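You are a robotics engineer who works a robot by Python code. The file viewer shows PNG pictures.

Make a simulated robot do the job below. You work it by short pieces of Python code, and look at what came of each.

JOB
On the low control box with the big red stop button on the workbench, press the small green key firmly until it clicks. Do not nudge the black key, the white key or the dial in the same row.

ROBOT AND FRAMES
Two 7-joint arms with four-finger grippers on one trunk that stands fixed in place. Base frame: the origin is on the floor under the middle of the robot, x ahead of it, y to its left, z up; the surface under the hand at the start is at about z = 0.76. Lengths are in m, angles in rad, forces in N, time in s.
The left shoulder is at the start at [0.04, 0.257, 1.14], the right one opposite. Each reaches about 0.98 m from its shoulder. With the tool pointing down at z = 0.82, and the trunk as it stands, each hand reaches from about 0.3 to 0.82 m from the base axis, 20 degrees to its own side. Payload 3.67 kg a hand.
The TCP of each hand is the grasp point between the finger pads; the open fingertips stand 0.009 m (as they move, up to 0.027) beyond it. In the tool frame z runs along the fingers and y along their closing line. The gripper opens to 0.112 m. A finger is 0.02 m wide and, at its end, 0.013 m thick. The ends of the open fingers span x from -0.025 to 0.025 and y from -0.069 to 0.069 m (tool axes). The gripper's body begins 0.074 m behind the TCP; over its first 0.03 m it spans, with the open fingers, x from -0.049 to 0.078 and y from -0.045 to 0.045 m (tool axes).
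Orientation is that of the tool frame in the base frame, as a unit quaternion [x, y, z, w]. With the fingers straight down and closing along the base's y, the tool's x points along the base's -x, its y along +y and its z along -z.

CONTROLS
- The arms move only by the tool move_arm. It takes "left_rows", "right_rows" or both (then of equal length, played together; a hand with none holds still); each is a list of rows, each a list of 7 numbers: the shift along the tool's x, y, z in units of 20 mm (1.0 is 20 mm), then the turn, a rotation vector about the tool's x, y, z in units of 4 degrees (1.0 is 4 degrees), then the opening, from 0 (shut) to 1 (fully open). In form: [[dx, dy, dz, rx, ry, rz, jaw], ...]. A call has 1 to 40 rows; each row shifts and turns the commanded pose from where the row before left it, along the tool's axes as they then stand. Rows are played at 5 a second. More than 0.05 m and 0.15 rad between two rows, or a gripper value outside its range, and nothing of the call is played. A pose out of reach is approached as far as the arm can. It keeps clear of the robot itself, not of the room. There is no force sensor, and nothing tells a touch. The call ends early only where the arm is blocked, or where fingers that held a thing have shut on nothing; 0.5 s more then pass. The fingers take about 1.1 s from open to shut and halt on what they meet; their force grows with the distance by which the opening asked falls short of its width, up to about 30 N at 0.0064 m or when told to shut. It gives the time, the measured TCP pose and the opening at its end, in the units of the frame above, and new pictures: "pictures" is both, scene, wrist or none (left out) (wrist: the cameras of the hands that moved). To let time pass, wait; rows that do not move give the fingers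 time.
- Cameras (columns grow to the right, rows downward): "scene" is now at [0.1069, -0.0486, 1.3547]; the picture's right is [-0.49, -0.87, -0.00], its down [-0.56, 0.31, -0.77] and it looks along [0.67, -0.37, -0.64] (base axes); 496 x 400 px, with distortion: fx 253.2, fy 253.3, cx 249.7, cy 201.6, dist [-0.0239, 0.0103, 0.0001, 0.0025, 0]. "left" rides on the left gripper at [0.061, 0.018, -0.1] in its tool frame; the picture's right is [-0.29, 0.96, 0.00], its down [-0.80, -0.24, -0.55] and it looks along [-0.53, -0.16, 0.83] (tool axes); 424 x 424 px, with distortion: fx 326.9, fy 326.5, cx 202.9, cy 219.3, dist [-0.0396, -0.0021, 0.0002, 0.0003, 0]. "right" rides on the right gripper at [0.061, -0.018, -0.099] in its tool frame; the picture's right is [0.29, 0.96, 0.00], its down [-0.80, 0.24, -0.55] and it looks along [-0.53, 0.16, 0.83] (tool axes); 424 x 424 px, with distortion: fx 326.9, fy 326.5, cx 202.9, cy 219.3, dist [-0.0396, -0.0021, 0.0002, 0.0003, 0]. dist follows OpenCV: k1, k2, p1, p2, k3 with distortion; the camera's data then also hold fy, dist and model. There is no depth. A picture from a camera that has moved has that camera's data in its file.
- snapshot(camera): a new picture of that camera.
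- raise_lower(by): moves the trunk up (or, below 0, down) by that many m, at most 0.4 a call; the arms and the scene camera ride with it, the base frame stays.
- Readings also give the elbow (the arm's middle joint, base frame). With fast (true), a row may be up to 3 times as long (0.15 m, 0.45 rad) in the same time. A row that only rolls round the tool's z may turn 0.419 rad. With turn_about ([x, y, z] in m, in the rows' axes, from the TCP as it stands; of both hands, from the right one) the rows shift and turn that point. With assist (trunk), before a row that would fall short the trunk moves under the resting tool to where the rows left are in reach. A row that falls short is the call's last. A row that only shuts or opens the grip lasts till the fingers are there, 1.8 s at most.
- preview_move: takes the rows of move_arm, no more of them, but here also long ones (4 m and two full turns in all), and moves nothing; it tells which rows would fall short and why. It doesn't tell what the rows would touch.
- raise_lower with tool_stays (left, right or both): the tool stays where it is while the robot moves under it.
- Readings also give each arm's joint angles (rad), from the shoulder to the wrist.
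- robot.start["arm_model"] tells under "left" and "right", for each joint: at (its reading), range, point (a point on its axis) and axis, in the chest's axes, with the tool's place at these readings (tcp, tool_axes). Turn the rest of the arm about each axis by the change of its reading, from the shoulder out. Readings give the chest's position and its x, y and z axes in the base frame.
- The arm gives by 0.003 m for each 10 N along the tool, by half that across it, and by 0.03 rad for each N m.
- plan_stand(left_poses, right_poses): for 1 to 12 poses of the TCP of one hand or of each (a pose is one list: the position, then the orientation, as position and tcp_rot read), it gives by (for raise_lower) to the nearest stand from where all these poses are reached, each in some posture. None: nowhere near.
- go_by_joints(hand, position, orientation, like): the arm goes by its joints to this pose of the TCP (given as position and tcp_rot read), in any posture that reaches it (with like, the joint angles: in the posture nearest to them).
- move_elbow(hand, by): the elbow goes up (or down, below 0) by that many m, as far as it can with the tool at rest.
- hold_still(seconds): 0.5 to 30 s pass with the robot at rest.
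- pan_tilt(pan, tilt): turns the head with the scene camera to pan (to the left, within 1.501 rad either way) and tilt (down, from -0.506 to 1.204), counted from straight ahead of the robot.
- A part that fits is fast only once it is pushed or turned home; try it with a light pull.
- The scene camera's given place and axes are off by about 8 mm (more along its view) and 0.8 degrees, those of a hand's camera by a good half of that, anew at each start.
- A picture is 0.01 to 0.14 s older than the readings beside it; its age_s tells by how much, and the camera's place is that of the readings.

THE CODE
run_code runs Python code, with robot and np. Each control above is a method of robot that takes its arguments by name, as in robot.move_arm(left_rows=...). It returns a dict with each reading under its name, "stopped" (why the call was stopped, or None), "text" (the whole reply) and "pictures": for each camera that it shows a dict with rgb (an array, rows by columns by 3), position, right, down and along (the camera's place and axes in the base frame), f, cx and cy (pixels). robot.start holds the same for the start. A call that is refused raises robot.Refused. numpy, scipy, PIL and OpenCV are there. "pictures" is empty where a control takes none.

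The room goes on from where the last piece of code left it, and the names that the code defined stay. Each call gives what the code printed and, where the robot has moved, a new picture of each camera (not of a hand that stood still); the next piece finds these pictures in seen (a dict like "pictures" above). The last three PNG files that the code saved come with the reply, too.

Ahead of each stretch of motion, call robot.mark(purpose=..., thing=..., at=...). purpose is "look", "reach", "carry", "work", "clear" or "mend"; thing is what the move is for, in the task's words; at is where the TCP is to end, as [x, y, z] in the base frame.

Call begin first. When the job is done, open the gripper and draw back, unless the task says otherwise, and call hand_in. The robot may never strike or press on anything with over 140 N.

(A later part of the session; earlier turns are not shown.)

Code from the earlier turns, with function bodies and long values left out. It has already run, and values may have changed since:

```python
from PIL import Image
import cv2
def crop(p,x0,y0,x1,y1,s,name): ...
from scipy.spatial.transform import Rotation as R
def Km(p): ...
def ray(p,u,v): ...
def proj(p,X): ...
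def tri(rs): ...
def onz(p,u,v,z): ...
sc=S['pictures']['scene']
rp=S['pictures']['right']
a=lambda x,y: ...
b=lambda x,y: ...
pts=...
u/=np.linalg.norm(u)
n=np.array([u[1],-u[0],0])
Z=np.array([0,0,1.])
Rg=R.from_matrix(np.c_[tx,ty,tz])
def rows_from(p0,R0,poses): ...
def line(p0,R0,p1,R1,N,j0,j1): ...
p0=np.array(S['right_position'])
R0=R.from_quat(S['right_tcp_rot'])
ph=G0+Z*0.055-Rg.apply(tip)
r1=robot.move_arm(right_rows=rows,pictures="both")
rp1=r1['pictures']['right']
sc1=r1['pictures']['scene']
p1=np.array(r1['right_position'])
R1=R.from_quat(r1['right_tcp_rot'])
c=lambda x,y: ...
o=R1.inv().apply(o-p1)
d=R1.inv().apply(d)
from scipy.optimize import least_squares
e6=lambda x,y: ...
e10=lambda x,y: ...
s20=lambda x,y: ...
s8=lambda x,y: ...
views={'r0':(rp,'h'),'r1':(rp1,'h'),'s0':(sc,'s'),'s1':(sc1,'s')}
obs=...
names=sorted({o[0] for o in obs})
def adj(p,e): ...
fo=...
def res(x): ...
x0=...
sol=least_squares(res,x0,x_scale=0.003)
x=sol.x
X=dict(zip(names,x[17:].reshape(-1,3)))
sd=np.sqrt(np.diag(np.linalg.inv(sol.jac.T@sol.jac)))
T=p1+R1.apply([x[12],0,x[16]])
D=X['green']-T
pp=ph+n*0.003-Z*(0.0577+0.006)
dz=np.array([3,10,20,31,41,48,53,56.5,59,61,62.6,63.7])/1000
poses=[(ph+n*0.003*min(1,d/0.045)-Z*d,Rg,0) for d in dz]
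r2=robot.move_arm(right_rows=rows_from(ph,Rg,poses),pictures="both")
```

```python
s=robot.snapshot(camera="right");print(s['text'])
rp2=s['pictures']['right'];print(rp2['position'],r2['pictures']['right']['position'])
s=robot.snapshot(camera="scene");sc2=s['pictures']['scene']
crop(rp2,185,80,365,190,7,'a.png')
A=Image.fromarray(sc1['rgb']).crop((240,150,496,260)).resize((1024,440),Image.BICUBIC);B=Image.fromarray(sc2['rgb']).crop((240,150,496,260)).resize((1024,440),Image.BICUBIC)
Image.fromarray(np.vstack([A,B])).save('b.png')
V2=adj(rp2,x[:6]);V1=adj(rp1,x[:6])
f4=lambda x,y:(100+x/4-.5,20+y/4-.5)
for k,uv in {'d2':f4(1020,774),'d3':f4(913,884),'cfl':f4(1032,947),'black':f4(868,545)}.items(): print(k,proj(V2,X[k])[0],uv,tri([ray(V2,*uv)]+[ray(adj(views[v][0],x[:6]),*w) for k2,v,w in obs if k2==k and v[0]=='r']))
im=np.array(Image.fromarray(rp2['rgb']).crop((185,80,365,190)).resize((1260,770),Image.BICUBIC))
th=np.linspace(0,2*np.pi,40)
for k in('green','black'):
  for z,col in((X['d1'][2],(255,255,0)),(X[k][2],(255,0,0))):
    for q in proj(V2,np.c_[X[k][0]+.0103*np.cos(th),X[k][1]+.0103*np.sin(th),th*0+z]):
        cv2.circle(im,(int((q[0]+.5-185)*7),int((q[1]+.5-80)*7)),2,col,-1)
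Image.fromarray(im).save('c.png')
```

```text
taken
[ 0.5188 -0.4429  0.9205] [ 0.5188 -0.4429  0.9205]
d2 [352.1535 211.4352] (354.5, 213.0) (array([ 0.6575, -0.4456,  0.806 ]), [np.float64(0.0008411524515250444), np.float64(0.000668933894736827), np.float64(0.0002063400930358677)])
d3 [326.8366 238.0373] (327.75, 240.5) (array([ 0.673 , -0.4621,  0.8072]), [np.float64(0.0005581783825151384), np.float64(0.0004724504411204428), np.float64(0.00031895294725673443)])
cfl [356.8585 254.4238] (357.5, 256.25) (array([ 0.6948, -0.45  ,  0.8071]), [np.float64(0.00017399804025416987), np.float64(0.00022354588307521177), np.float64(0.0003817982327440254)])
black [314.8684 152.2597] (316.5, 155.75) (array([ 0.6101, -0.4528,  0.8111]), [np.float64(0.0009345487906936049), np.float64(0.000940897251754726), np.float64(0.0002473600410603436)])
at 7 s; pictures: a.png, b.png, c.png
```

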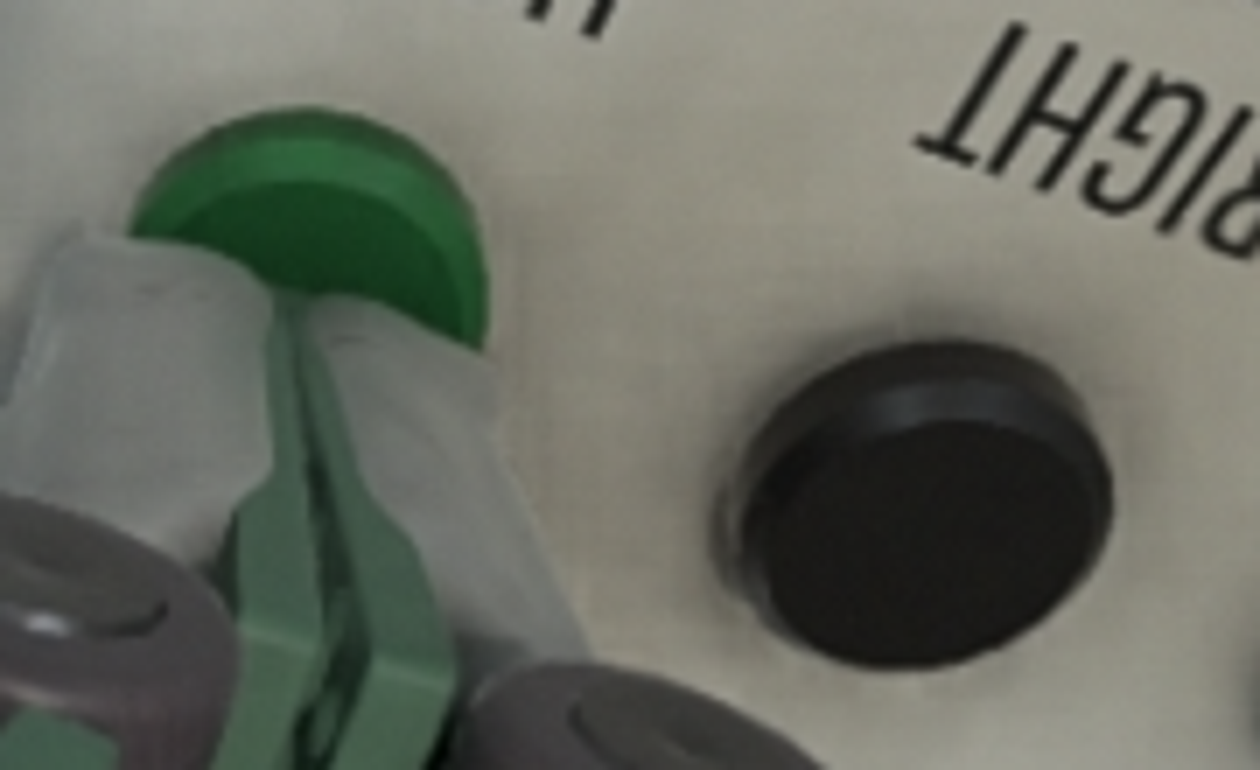

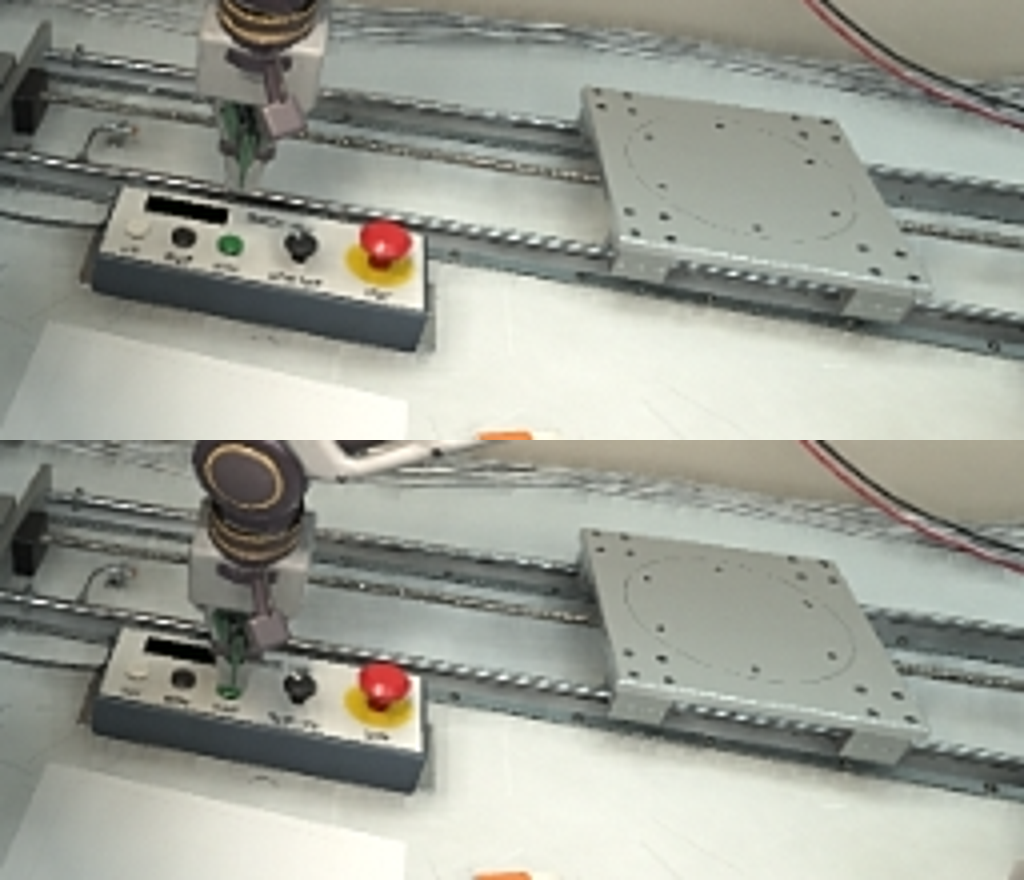

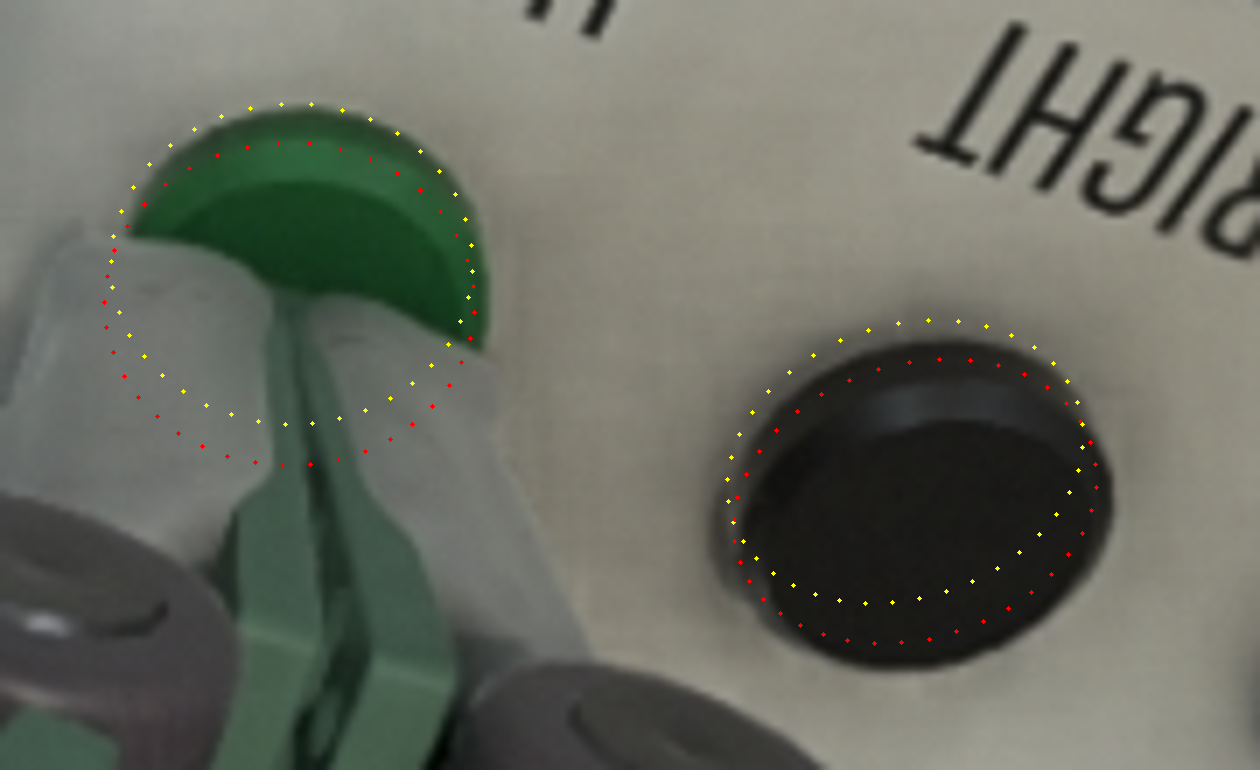

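```python
def avg(cam,N=4):
    ps=[robot.snapshot(camera=cam)['pictures'][cam] for _ in range(N)];q=dict(ps[-1]);q['rgb']=np.mean([p['rgb'] for p in ps],0).round().astype(np.uint8);return q
A2=avg('right')
pq=pp-Z*0.004
robot.mark(purpose="work",thing="small green key",at=[float(v) for v in pq])
r3=robot.move_arm(right_rows=rows_from(pp,Rg,[(pp-Z*d,Rg,0) for d in (0.0015,0.003,0.004)]))
print(r3['text']);print(pq,np.array(r3['right_position'])-pq)
A3=avg('right')
def cr(p): return np.array(Image.fromarray(p['rgb']).crop((185,85,355,185)).resize((1190,700),Image.BICUBIC))
Image.fromarray(np.clip(np.vstack([cr(A2),cr(A3)])*1.5,0,255).astype(np.uint8)).save('a.png')
for p in (A2,A3): print(p['rgb'][90:112,227:231,1].mean(1).round(), p['rgb'][124:146,318:322,1].mean(1).round())
```

```text
clock: 7.3
left_position: [0.4225, -0.0786, 1.0932]
left_tcp_rot: [-0.001, 1.0, 0.0, 0.0]
left_gripper_width: 0.1122
left_joint angles: [1.864, 0.255, -1.435, 1.74, -1.253, 1.724, -1.611]
left_elbow: [0.3739, 0.3151, 1.244]
right_position: [0.5931, -0.4917, 0.8401]
right_tcp_rot: [0.377, 0.916, -0.055, 0.127]
right_gripper_width: 0.0001
right_joint angles: [-0.803, 2.229, 0.298, 1.686, 1.693, -0.867, 1.323]
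right_elbow: [0.2185, -0.529, 1.2725]
right joints allow a turn about the tool's z of: [1.745, -4.363]
trunk travel left (down, up): [-0.26, 0.253]
chest position: [0.003, -0.0006, 1.1402]
chest axes: [[1.0, -0.0002, -0.0024], [0.0002, 1.0, 0.001], [0.0024, -0.001, 1.0]]
head pan, tilt: [-0.508, 0.688]
[ 0.5943 -0.4912  0.8286] [-0.0012 -0.0005  0.0115]
[130. 128. 127. 128. 128.  90.  63.  64.  67.  74.  90.  90.  90.  90.
  88.  80.  61.  59.  58.  58.  57.  56.] [95. 90. 88. 79. 58. 31. 29. 30. 29. 30. 36. 41. 42. 42. 43. 43. 26. 22.
 22. 22. 23. 22.]
[128. 126. 125. 126. 126. 105.  68.  61.  64.  71.  83.  86.  86.  86.
  85.  80.  62.  58.  57.  56.  56.  55.] [100.  95.  93.  88.  77.  38.  28.  29.  29.  28.  30.  40.  40.  41.
  42.  42.  36.  24.  22.  22.  22.  22.]
at 7 s; pictures: scene, a.png
```

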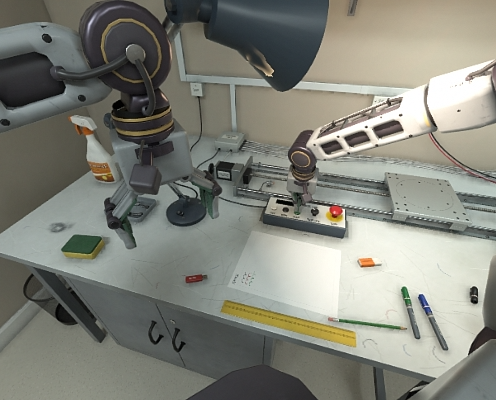

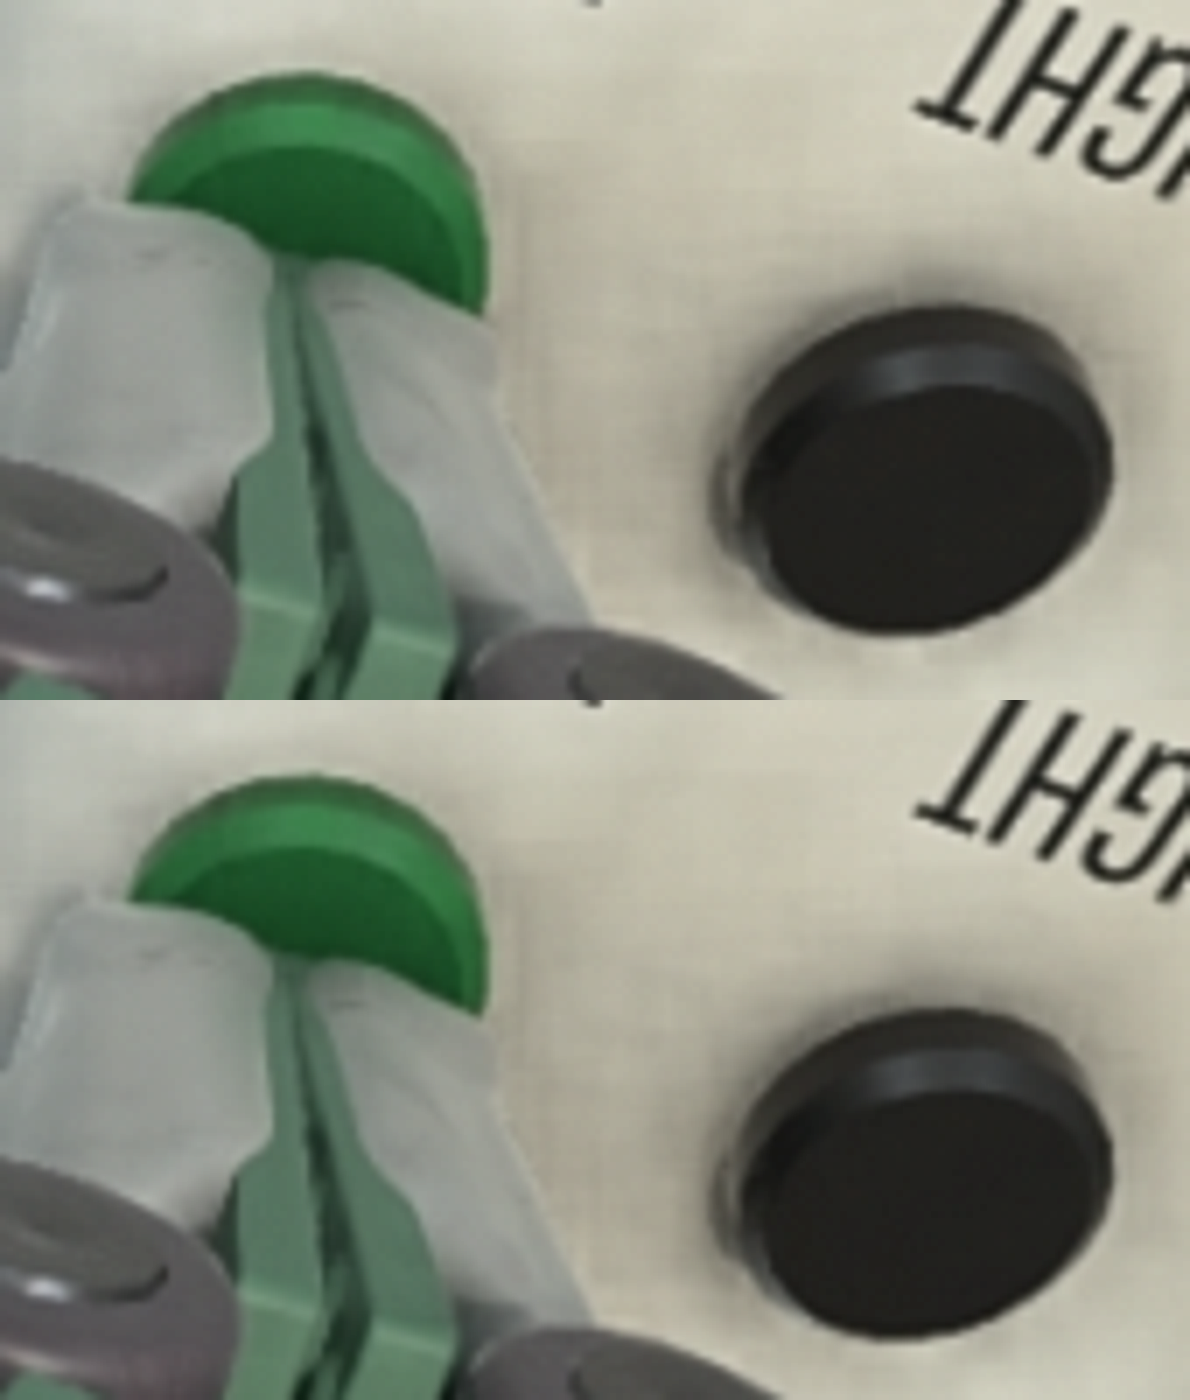

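```python
from scipy.ndimage import map_coordinates,gaussian_filter
V3=adj(A3,x[:6]);g=A3['rgb'].astype(float)
zp=0.8065
# profile along the image line that the key's near wall projects on; convert to height over the panel
def prof(V,img,C,ang):
    h=V['position']-C;h[2]=0;h/=np.linalg.norm(h);h=R.from_rotvec(Z*ang).apply(h)
    B=np.r_[C[:2],zp]+h*0.0102
    hs=np.arange(-4,13,0.1)/1000;q=proj(V,B+np.outer(hs,Z))
    return hs*1000,map_coordinates(img[...,1],[q[:,1],q[:,0]],order=3)
from scipy.signal import find_peaks
for nm,Ai in(('A2',A2),('A3',A3)):
  V=adj(Ai,x[:6])
  for k in('green','black','white'):
    pr=np.mean([prof(V,Ai['rgb'].astype(float),X[k],an)[1] for an in np.linspace(-.25,.25,9)],0);hs=np.arange(-4,13,0.1)
    d=np.gradient(pr);i,_=find_peaks(abs(d),height=0.6);print(nm,k,[(round(hs[j],1),round(d[j],1)) for j in i])
```

```text
A2 green [(np.float64(-3.0), np.float64(0.7)), (np.float64(-1.6), np.float64(-5.4)), (np.float64(1.7), np.float64(1.9)), (np.float64(6.0), np.float64(-2.3))]
A2 black [(np.float64(-2.8), np.float64(-1.2)), (np.float64(0.1), np.float64(-5.2)), (np.float64(4.1), np.float64(1.2)), (np.float64(7.8), np.float64(-2.1))]
A2 white [(np.float64(-1.6), np.float64(-1.5)), (np.float64(0.5), np.float64(1.3)), (np.float64(4.5), np.float64(6.3))]
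A3 green [(np.float64(-1.6), np.float64(-5.6)), (np.float64(1.5), np.float64(1.6)), (np.float64(5.9), np.float64(-2.2))]
A3 black [(np.float64(-2.8), np.float64(-1.2)), (np.float64(0.1), np.float64(-4.9)), (np.float64(4.1), np.float64(1.1)), (np.float64(7.8), np.float64(-1.9))]
A3 white [(np.float64(-1.8), np.float64(-1.5)), (np.float64(0.5), np.float64(1.4)), (np.float64(4.5), np.float64(6.1))]
at 7 s; pictures: none, as the robot has not moved
```

```python
A3=avg('right',8)
def edgefit(Ai,k,init,chan=1,span=1.15,dbg=None):
    V=adj(Ai,x[:6]);img=Ai['rgb'].astype(float).mean(2) if chan is None else Ai['rgb'][...,chan].astype(float)
    C=X[k];h=V['position']-C;a0=np.arctan2(h[1],h[0]);an=a0+np.linspace(-span,span,41)
    def circ(q,r,z,an): return proj(V,np.c_[q[0]+r*np.cos(an),q[1]+r*np.sin(an),an*0+z])
    def circles(q): return [(q[2],zp,-1),(q[2],zp+q[3],1),(q[2]-q[4],zp+q[3]+q[5],-1)]
    q=np.array(init)
    for it in range(4):
        E=[]
        for ci,(r,z,sg) in enumerate(circles(q)):
            aa=an if ci!=1 else a0+np.linspace(-.6,.6,25)
            p=circ(q,r,z,aa);tg=circ(q,r,z,aa+.01)-p;nn=np.c_[tg[:,1],-tg[:,0]];nn/=np.linalg.norm(nn,axis=1)[:,None]
            nn*=np.sign(((proj(V,np.r_[q[:2],z])-p)*nn).sum(1))[:,None]
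            ss=np.arange(-2.5,2.51,.05);pp_=p[:,None]+ss[None,:,None]*nn[:,None]
            I=map_coordinates(img,[pp_[...,1],pp_[...,0]],order=3);j=np.argmax(sg*np.gradient(I,axis=1),1)
            E.append((aa,p+ss[j][:,None]*nn,nn))
        f=lambda q:np.concatenate([((circ(q,r,z,e[0])-e[1])*e[2]).sum(1) for (r,z,_),e in zip(circles(q),E)])
        so=least_squares(f,q,x_scale=1e-3,loss='soft_l1',f_scale=.2);q=so.x
    return q,np.std(so.fun)
for nm,Ai in(('rest',rp1),('A2',A2),('A3',A3)):
    for k in('green','black'):
        off={'green':-.0009,'black':0}[k]
        h=adj(Ai,x[:6])['position']-X[k];h=h[:2]/np.linalg.norm(h[:2]);c0=X[k][:2]-h*off
        q,e=edgefit(Ai,k,[c0[0],c0[1],.0102,.0032 if k=='green' and nm!='rest' else .004,.0016,.0016])
        print(nm,k,q[:2],np.round(q[2:]*1000,2),'top',round((q[3]+q[5])*1000,2),round(e,2))
im=np.array(Image.fromarray(rp1['rgb']).crop((200,35,330,120)).resize((1170,765),Image.BICUBIC));Image.fromarray(np.clip(im*1.7,0,255).astype(np.uint8)).save('a.png')
```

```text
rest green [ 0.5831 -0.4799] [10.4   3.29  3.22  0.57] top 3.86 0.94
rest black [ 0.6103 -0.4529] [10.4   2.32  0.04  6.46] top 8.78 0.6
A2 green [ 0.5831 -0.4792] [10.43  3.13  1.44  1.74] top 4.87 0.52
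A2 black [ 0.6118 -0.4526] [10.61  3.98  1.27  2.01] top 6.0 0.9
A3 green [ 0.583  -0.4793] [10.4   3.    1.44  1.79] top 4.79 0.46
A3 black [ 0.612  -0.4528] [10.89  3.94  1.33  1.91] top 5.85 0.95
at 7 s; pictures: a.png
```

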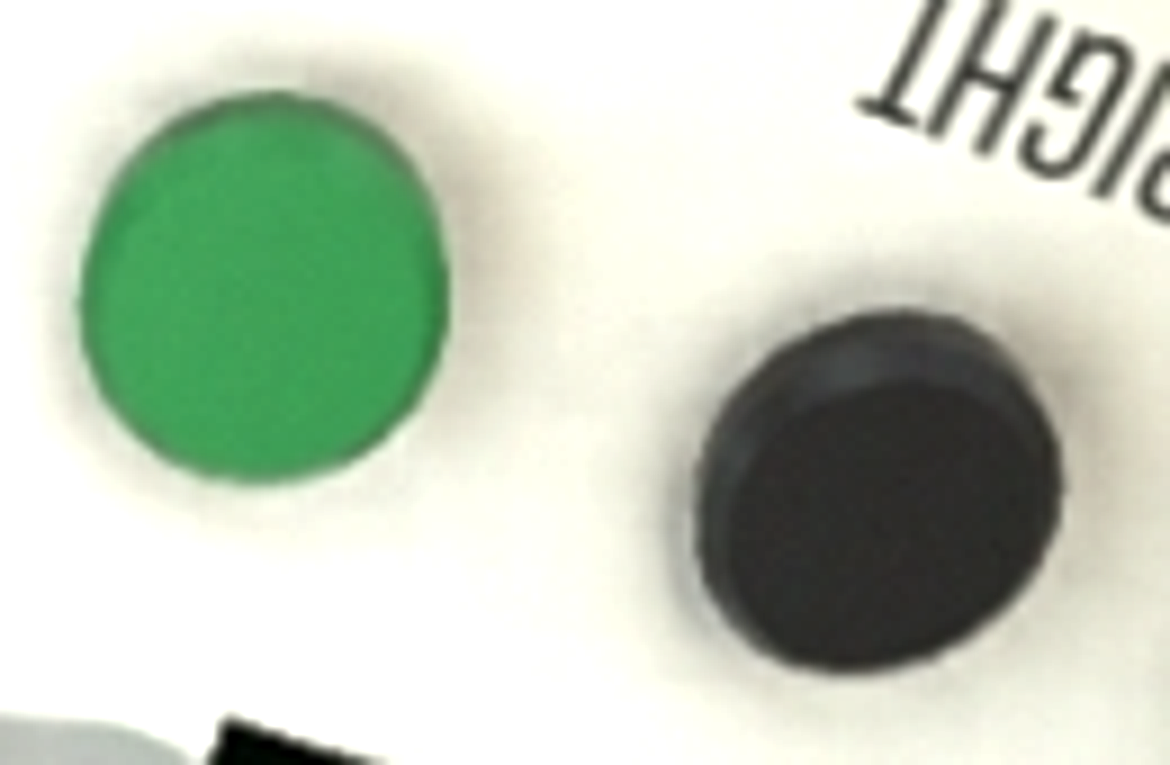

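```python
pe=pq+Z*0.115
robot.mark(purpose="clear",thing="small green key",at=[float(v) for v in pe])
dz=np.array([5,14,28,45,62,78,92,103,111,115])/1000;jw=[0,0,0,0,.17,.34,.51,.68,.85,1]
r4=robot.move_arm(right_rows=rows_from(pq,Rg,[(pq+Z*d,Rg,j) for d,j in zip(dz,jw)]),pictures="both")
print(r4['text'])
crop(r4['pictures']['right'],0,0,424,424,2,'a.png');crop(r4['pictures']['scene'],200,120,496,280,4,'b.png')
```

```text
clock: 9.6
left_position: [0.4234, -0.0791, 1.0929]
left_tcp_rot: [-0.001, 1.0, 0.0, -0.001]
left_gripper_width: 0.1122
left_joint angles: [1.866, 0.257, -1.433, 1.745, -1.251, 1.724, -1.607]
left_elbow: [0.3714, 0.3128, 1.2492]
right_position: [0.5921, -0.4913, 0.9449]
right_tcp_rot: [0.378, 0.915, -0.052, 0.128]
right_gripper_width: 0.1118
right_joint angles: [-0.571, 2.18, 0.305, 1.726, 1.768, -1.07, 1.234]
right_elbow: [0.1777, -0.5363, 1.3012]
right joints allow a turn about the tool's z of: [1.92, -4.189]
trunk travel left (down, up): [-0.26, 0.253]
chest position: [0.0049, -0.0038, 1.1404]
chest axes: [[1.0, 0.0, -0.0044], [0.0, 1.0, 0.0021], [0.0044, -0.0021, 1.0]]
head pan, tilt: [-0.508, 0.688]
at 10 s; pictures: scene, right, a.png, b.png
```

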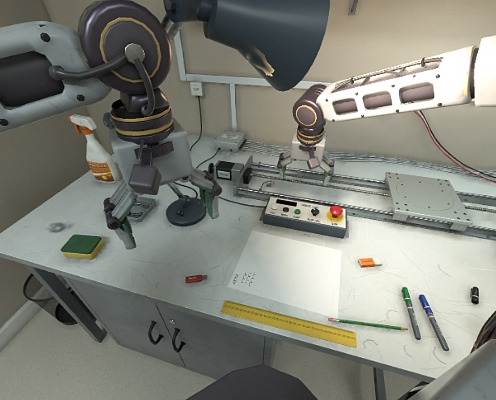

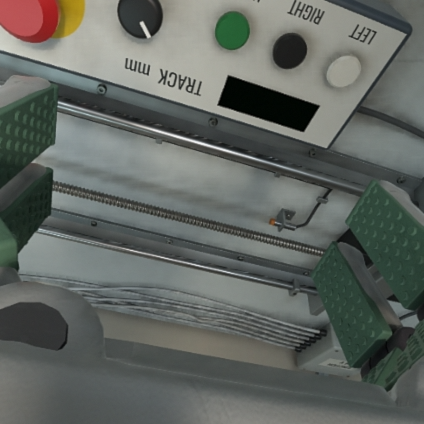

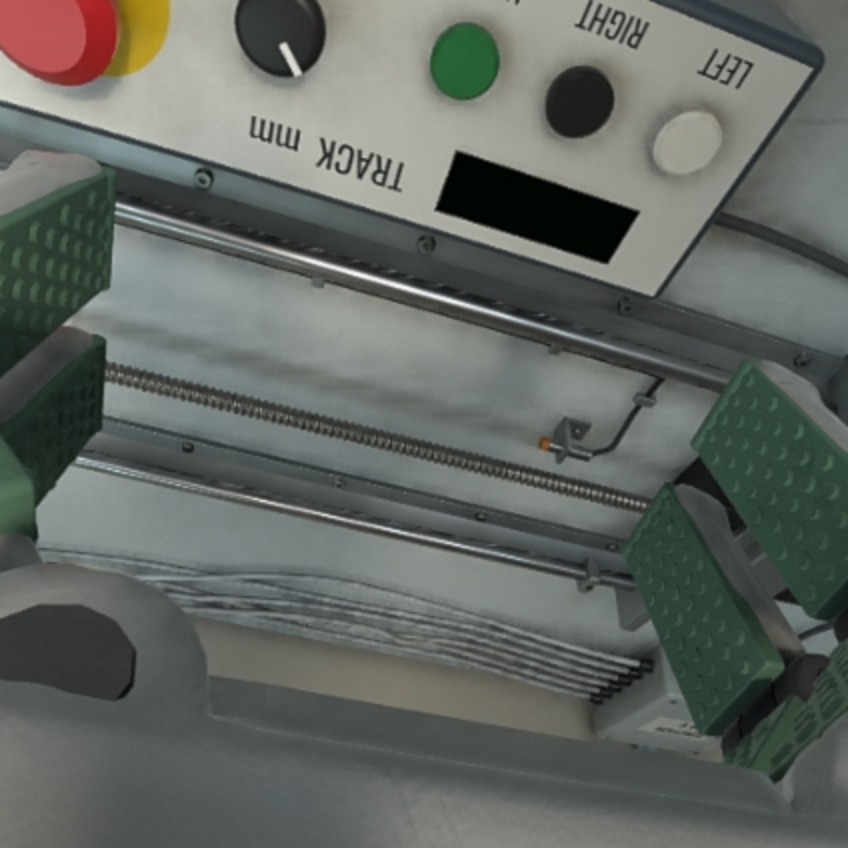

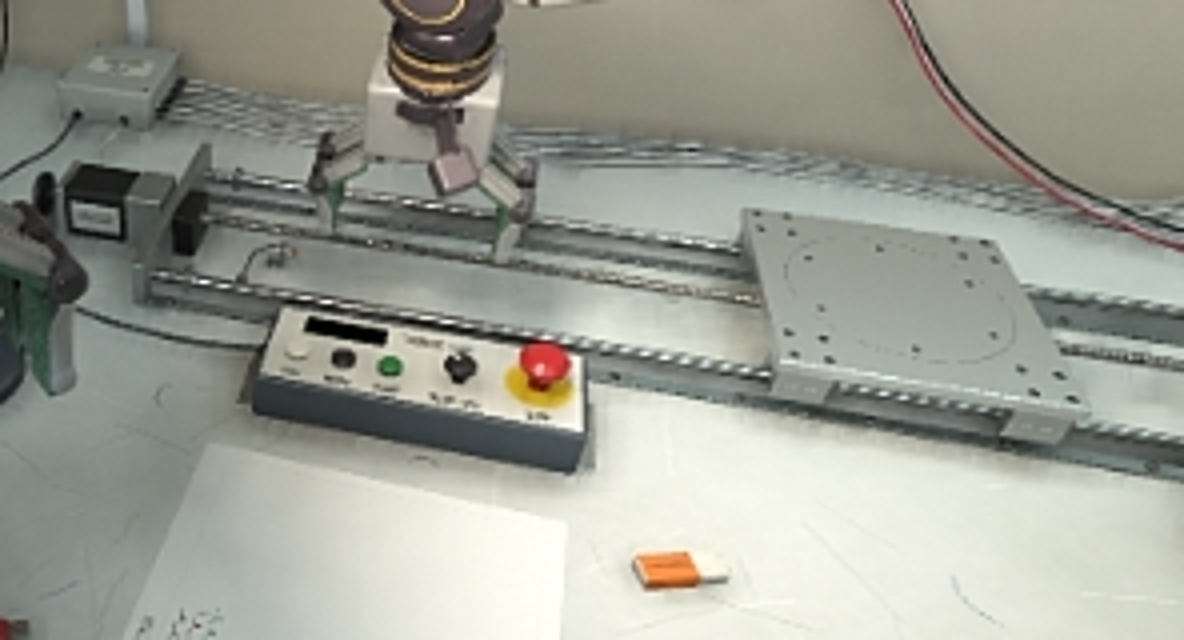

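Request:
hand_in()

```text
Handed in.
```

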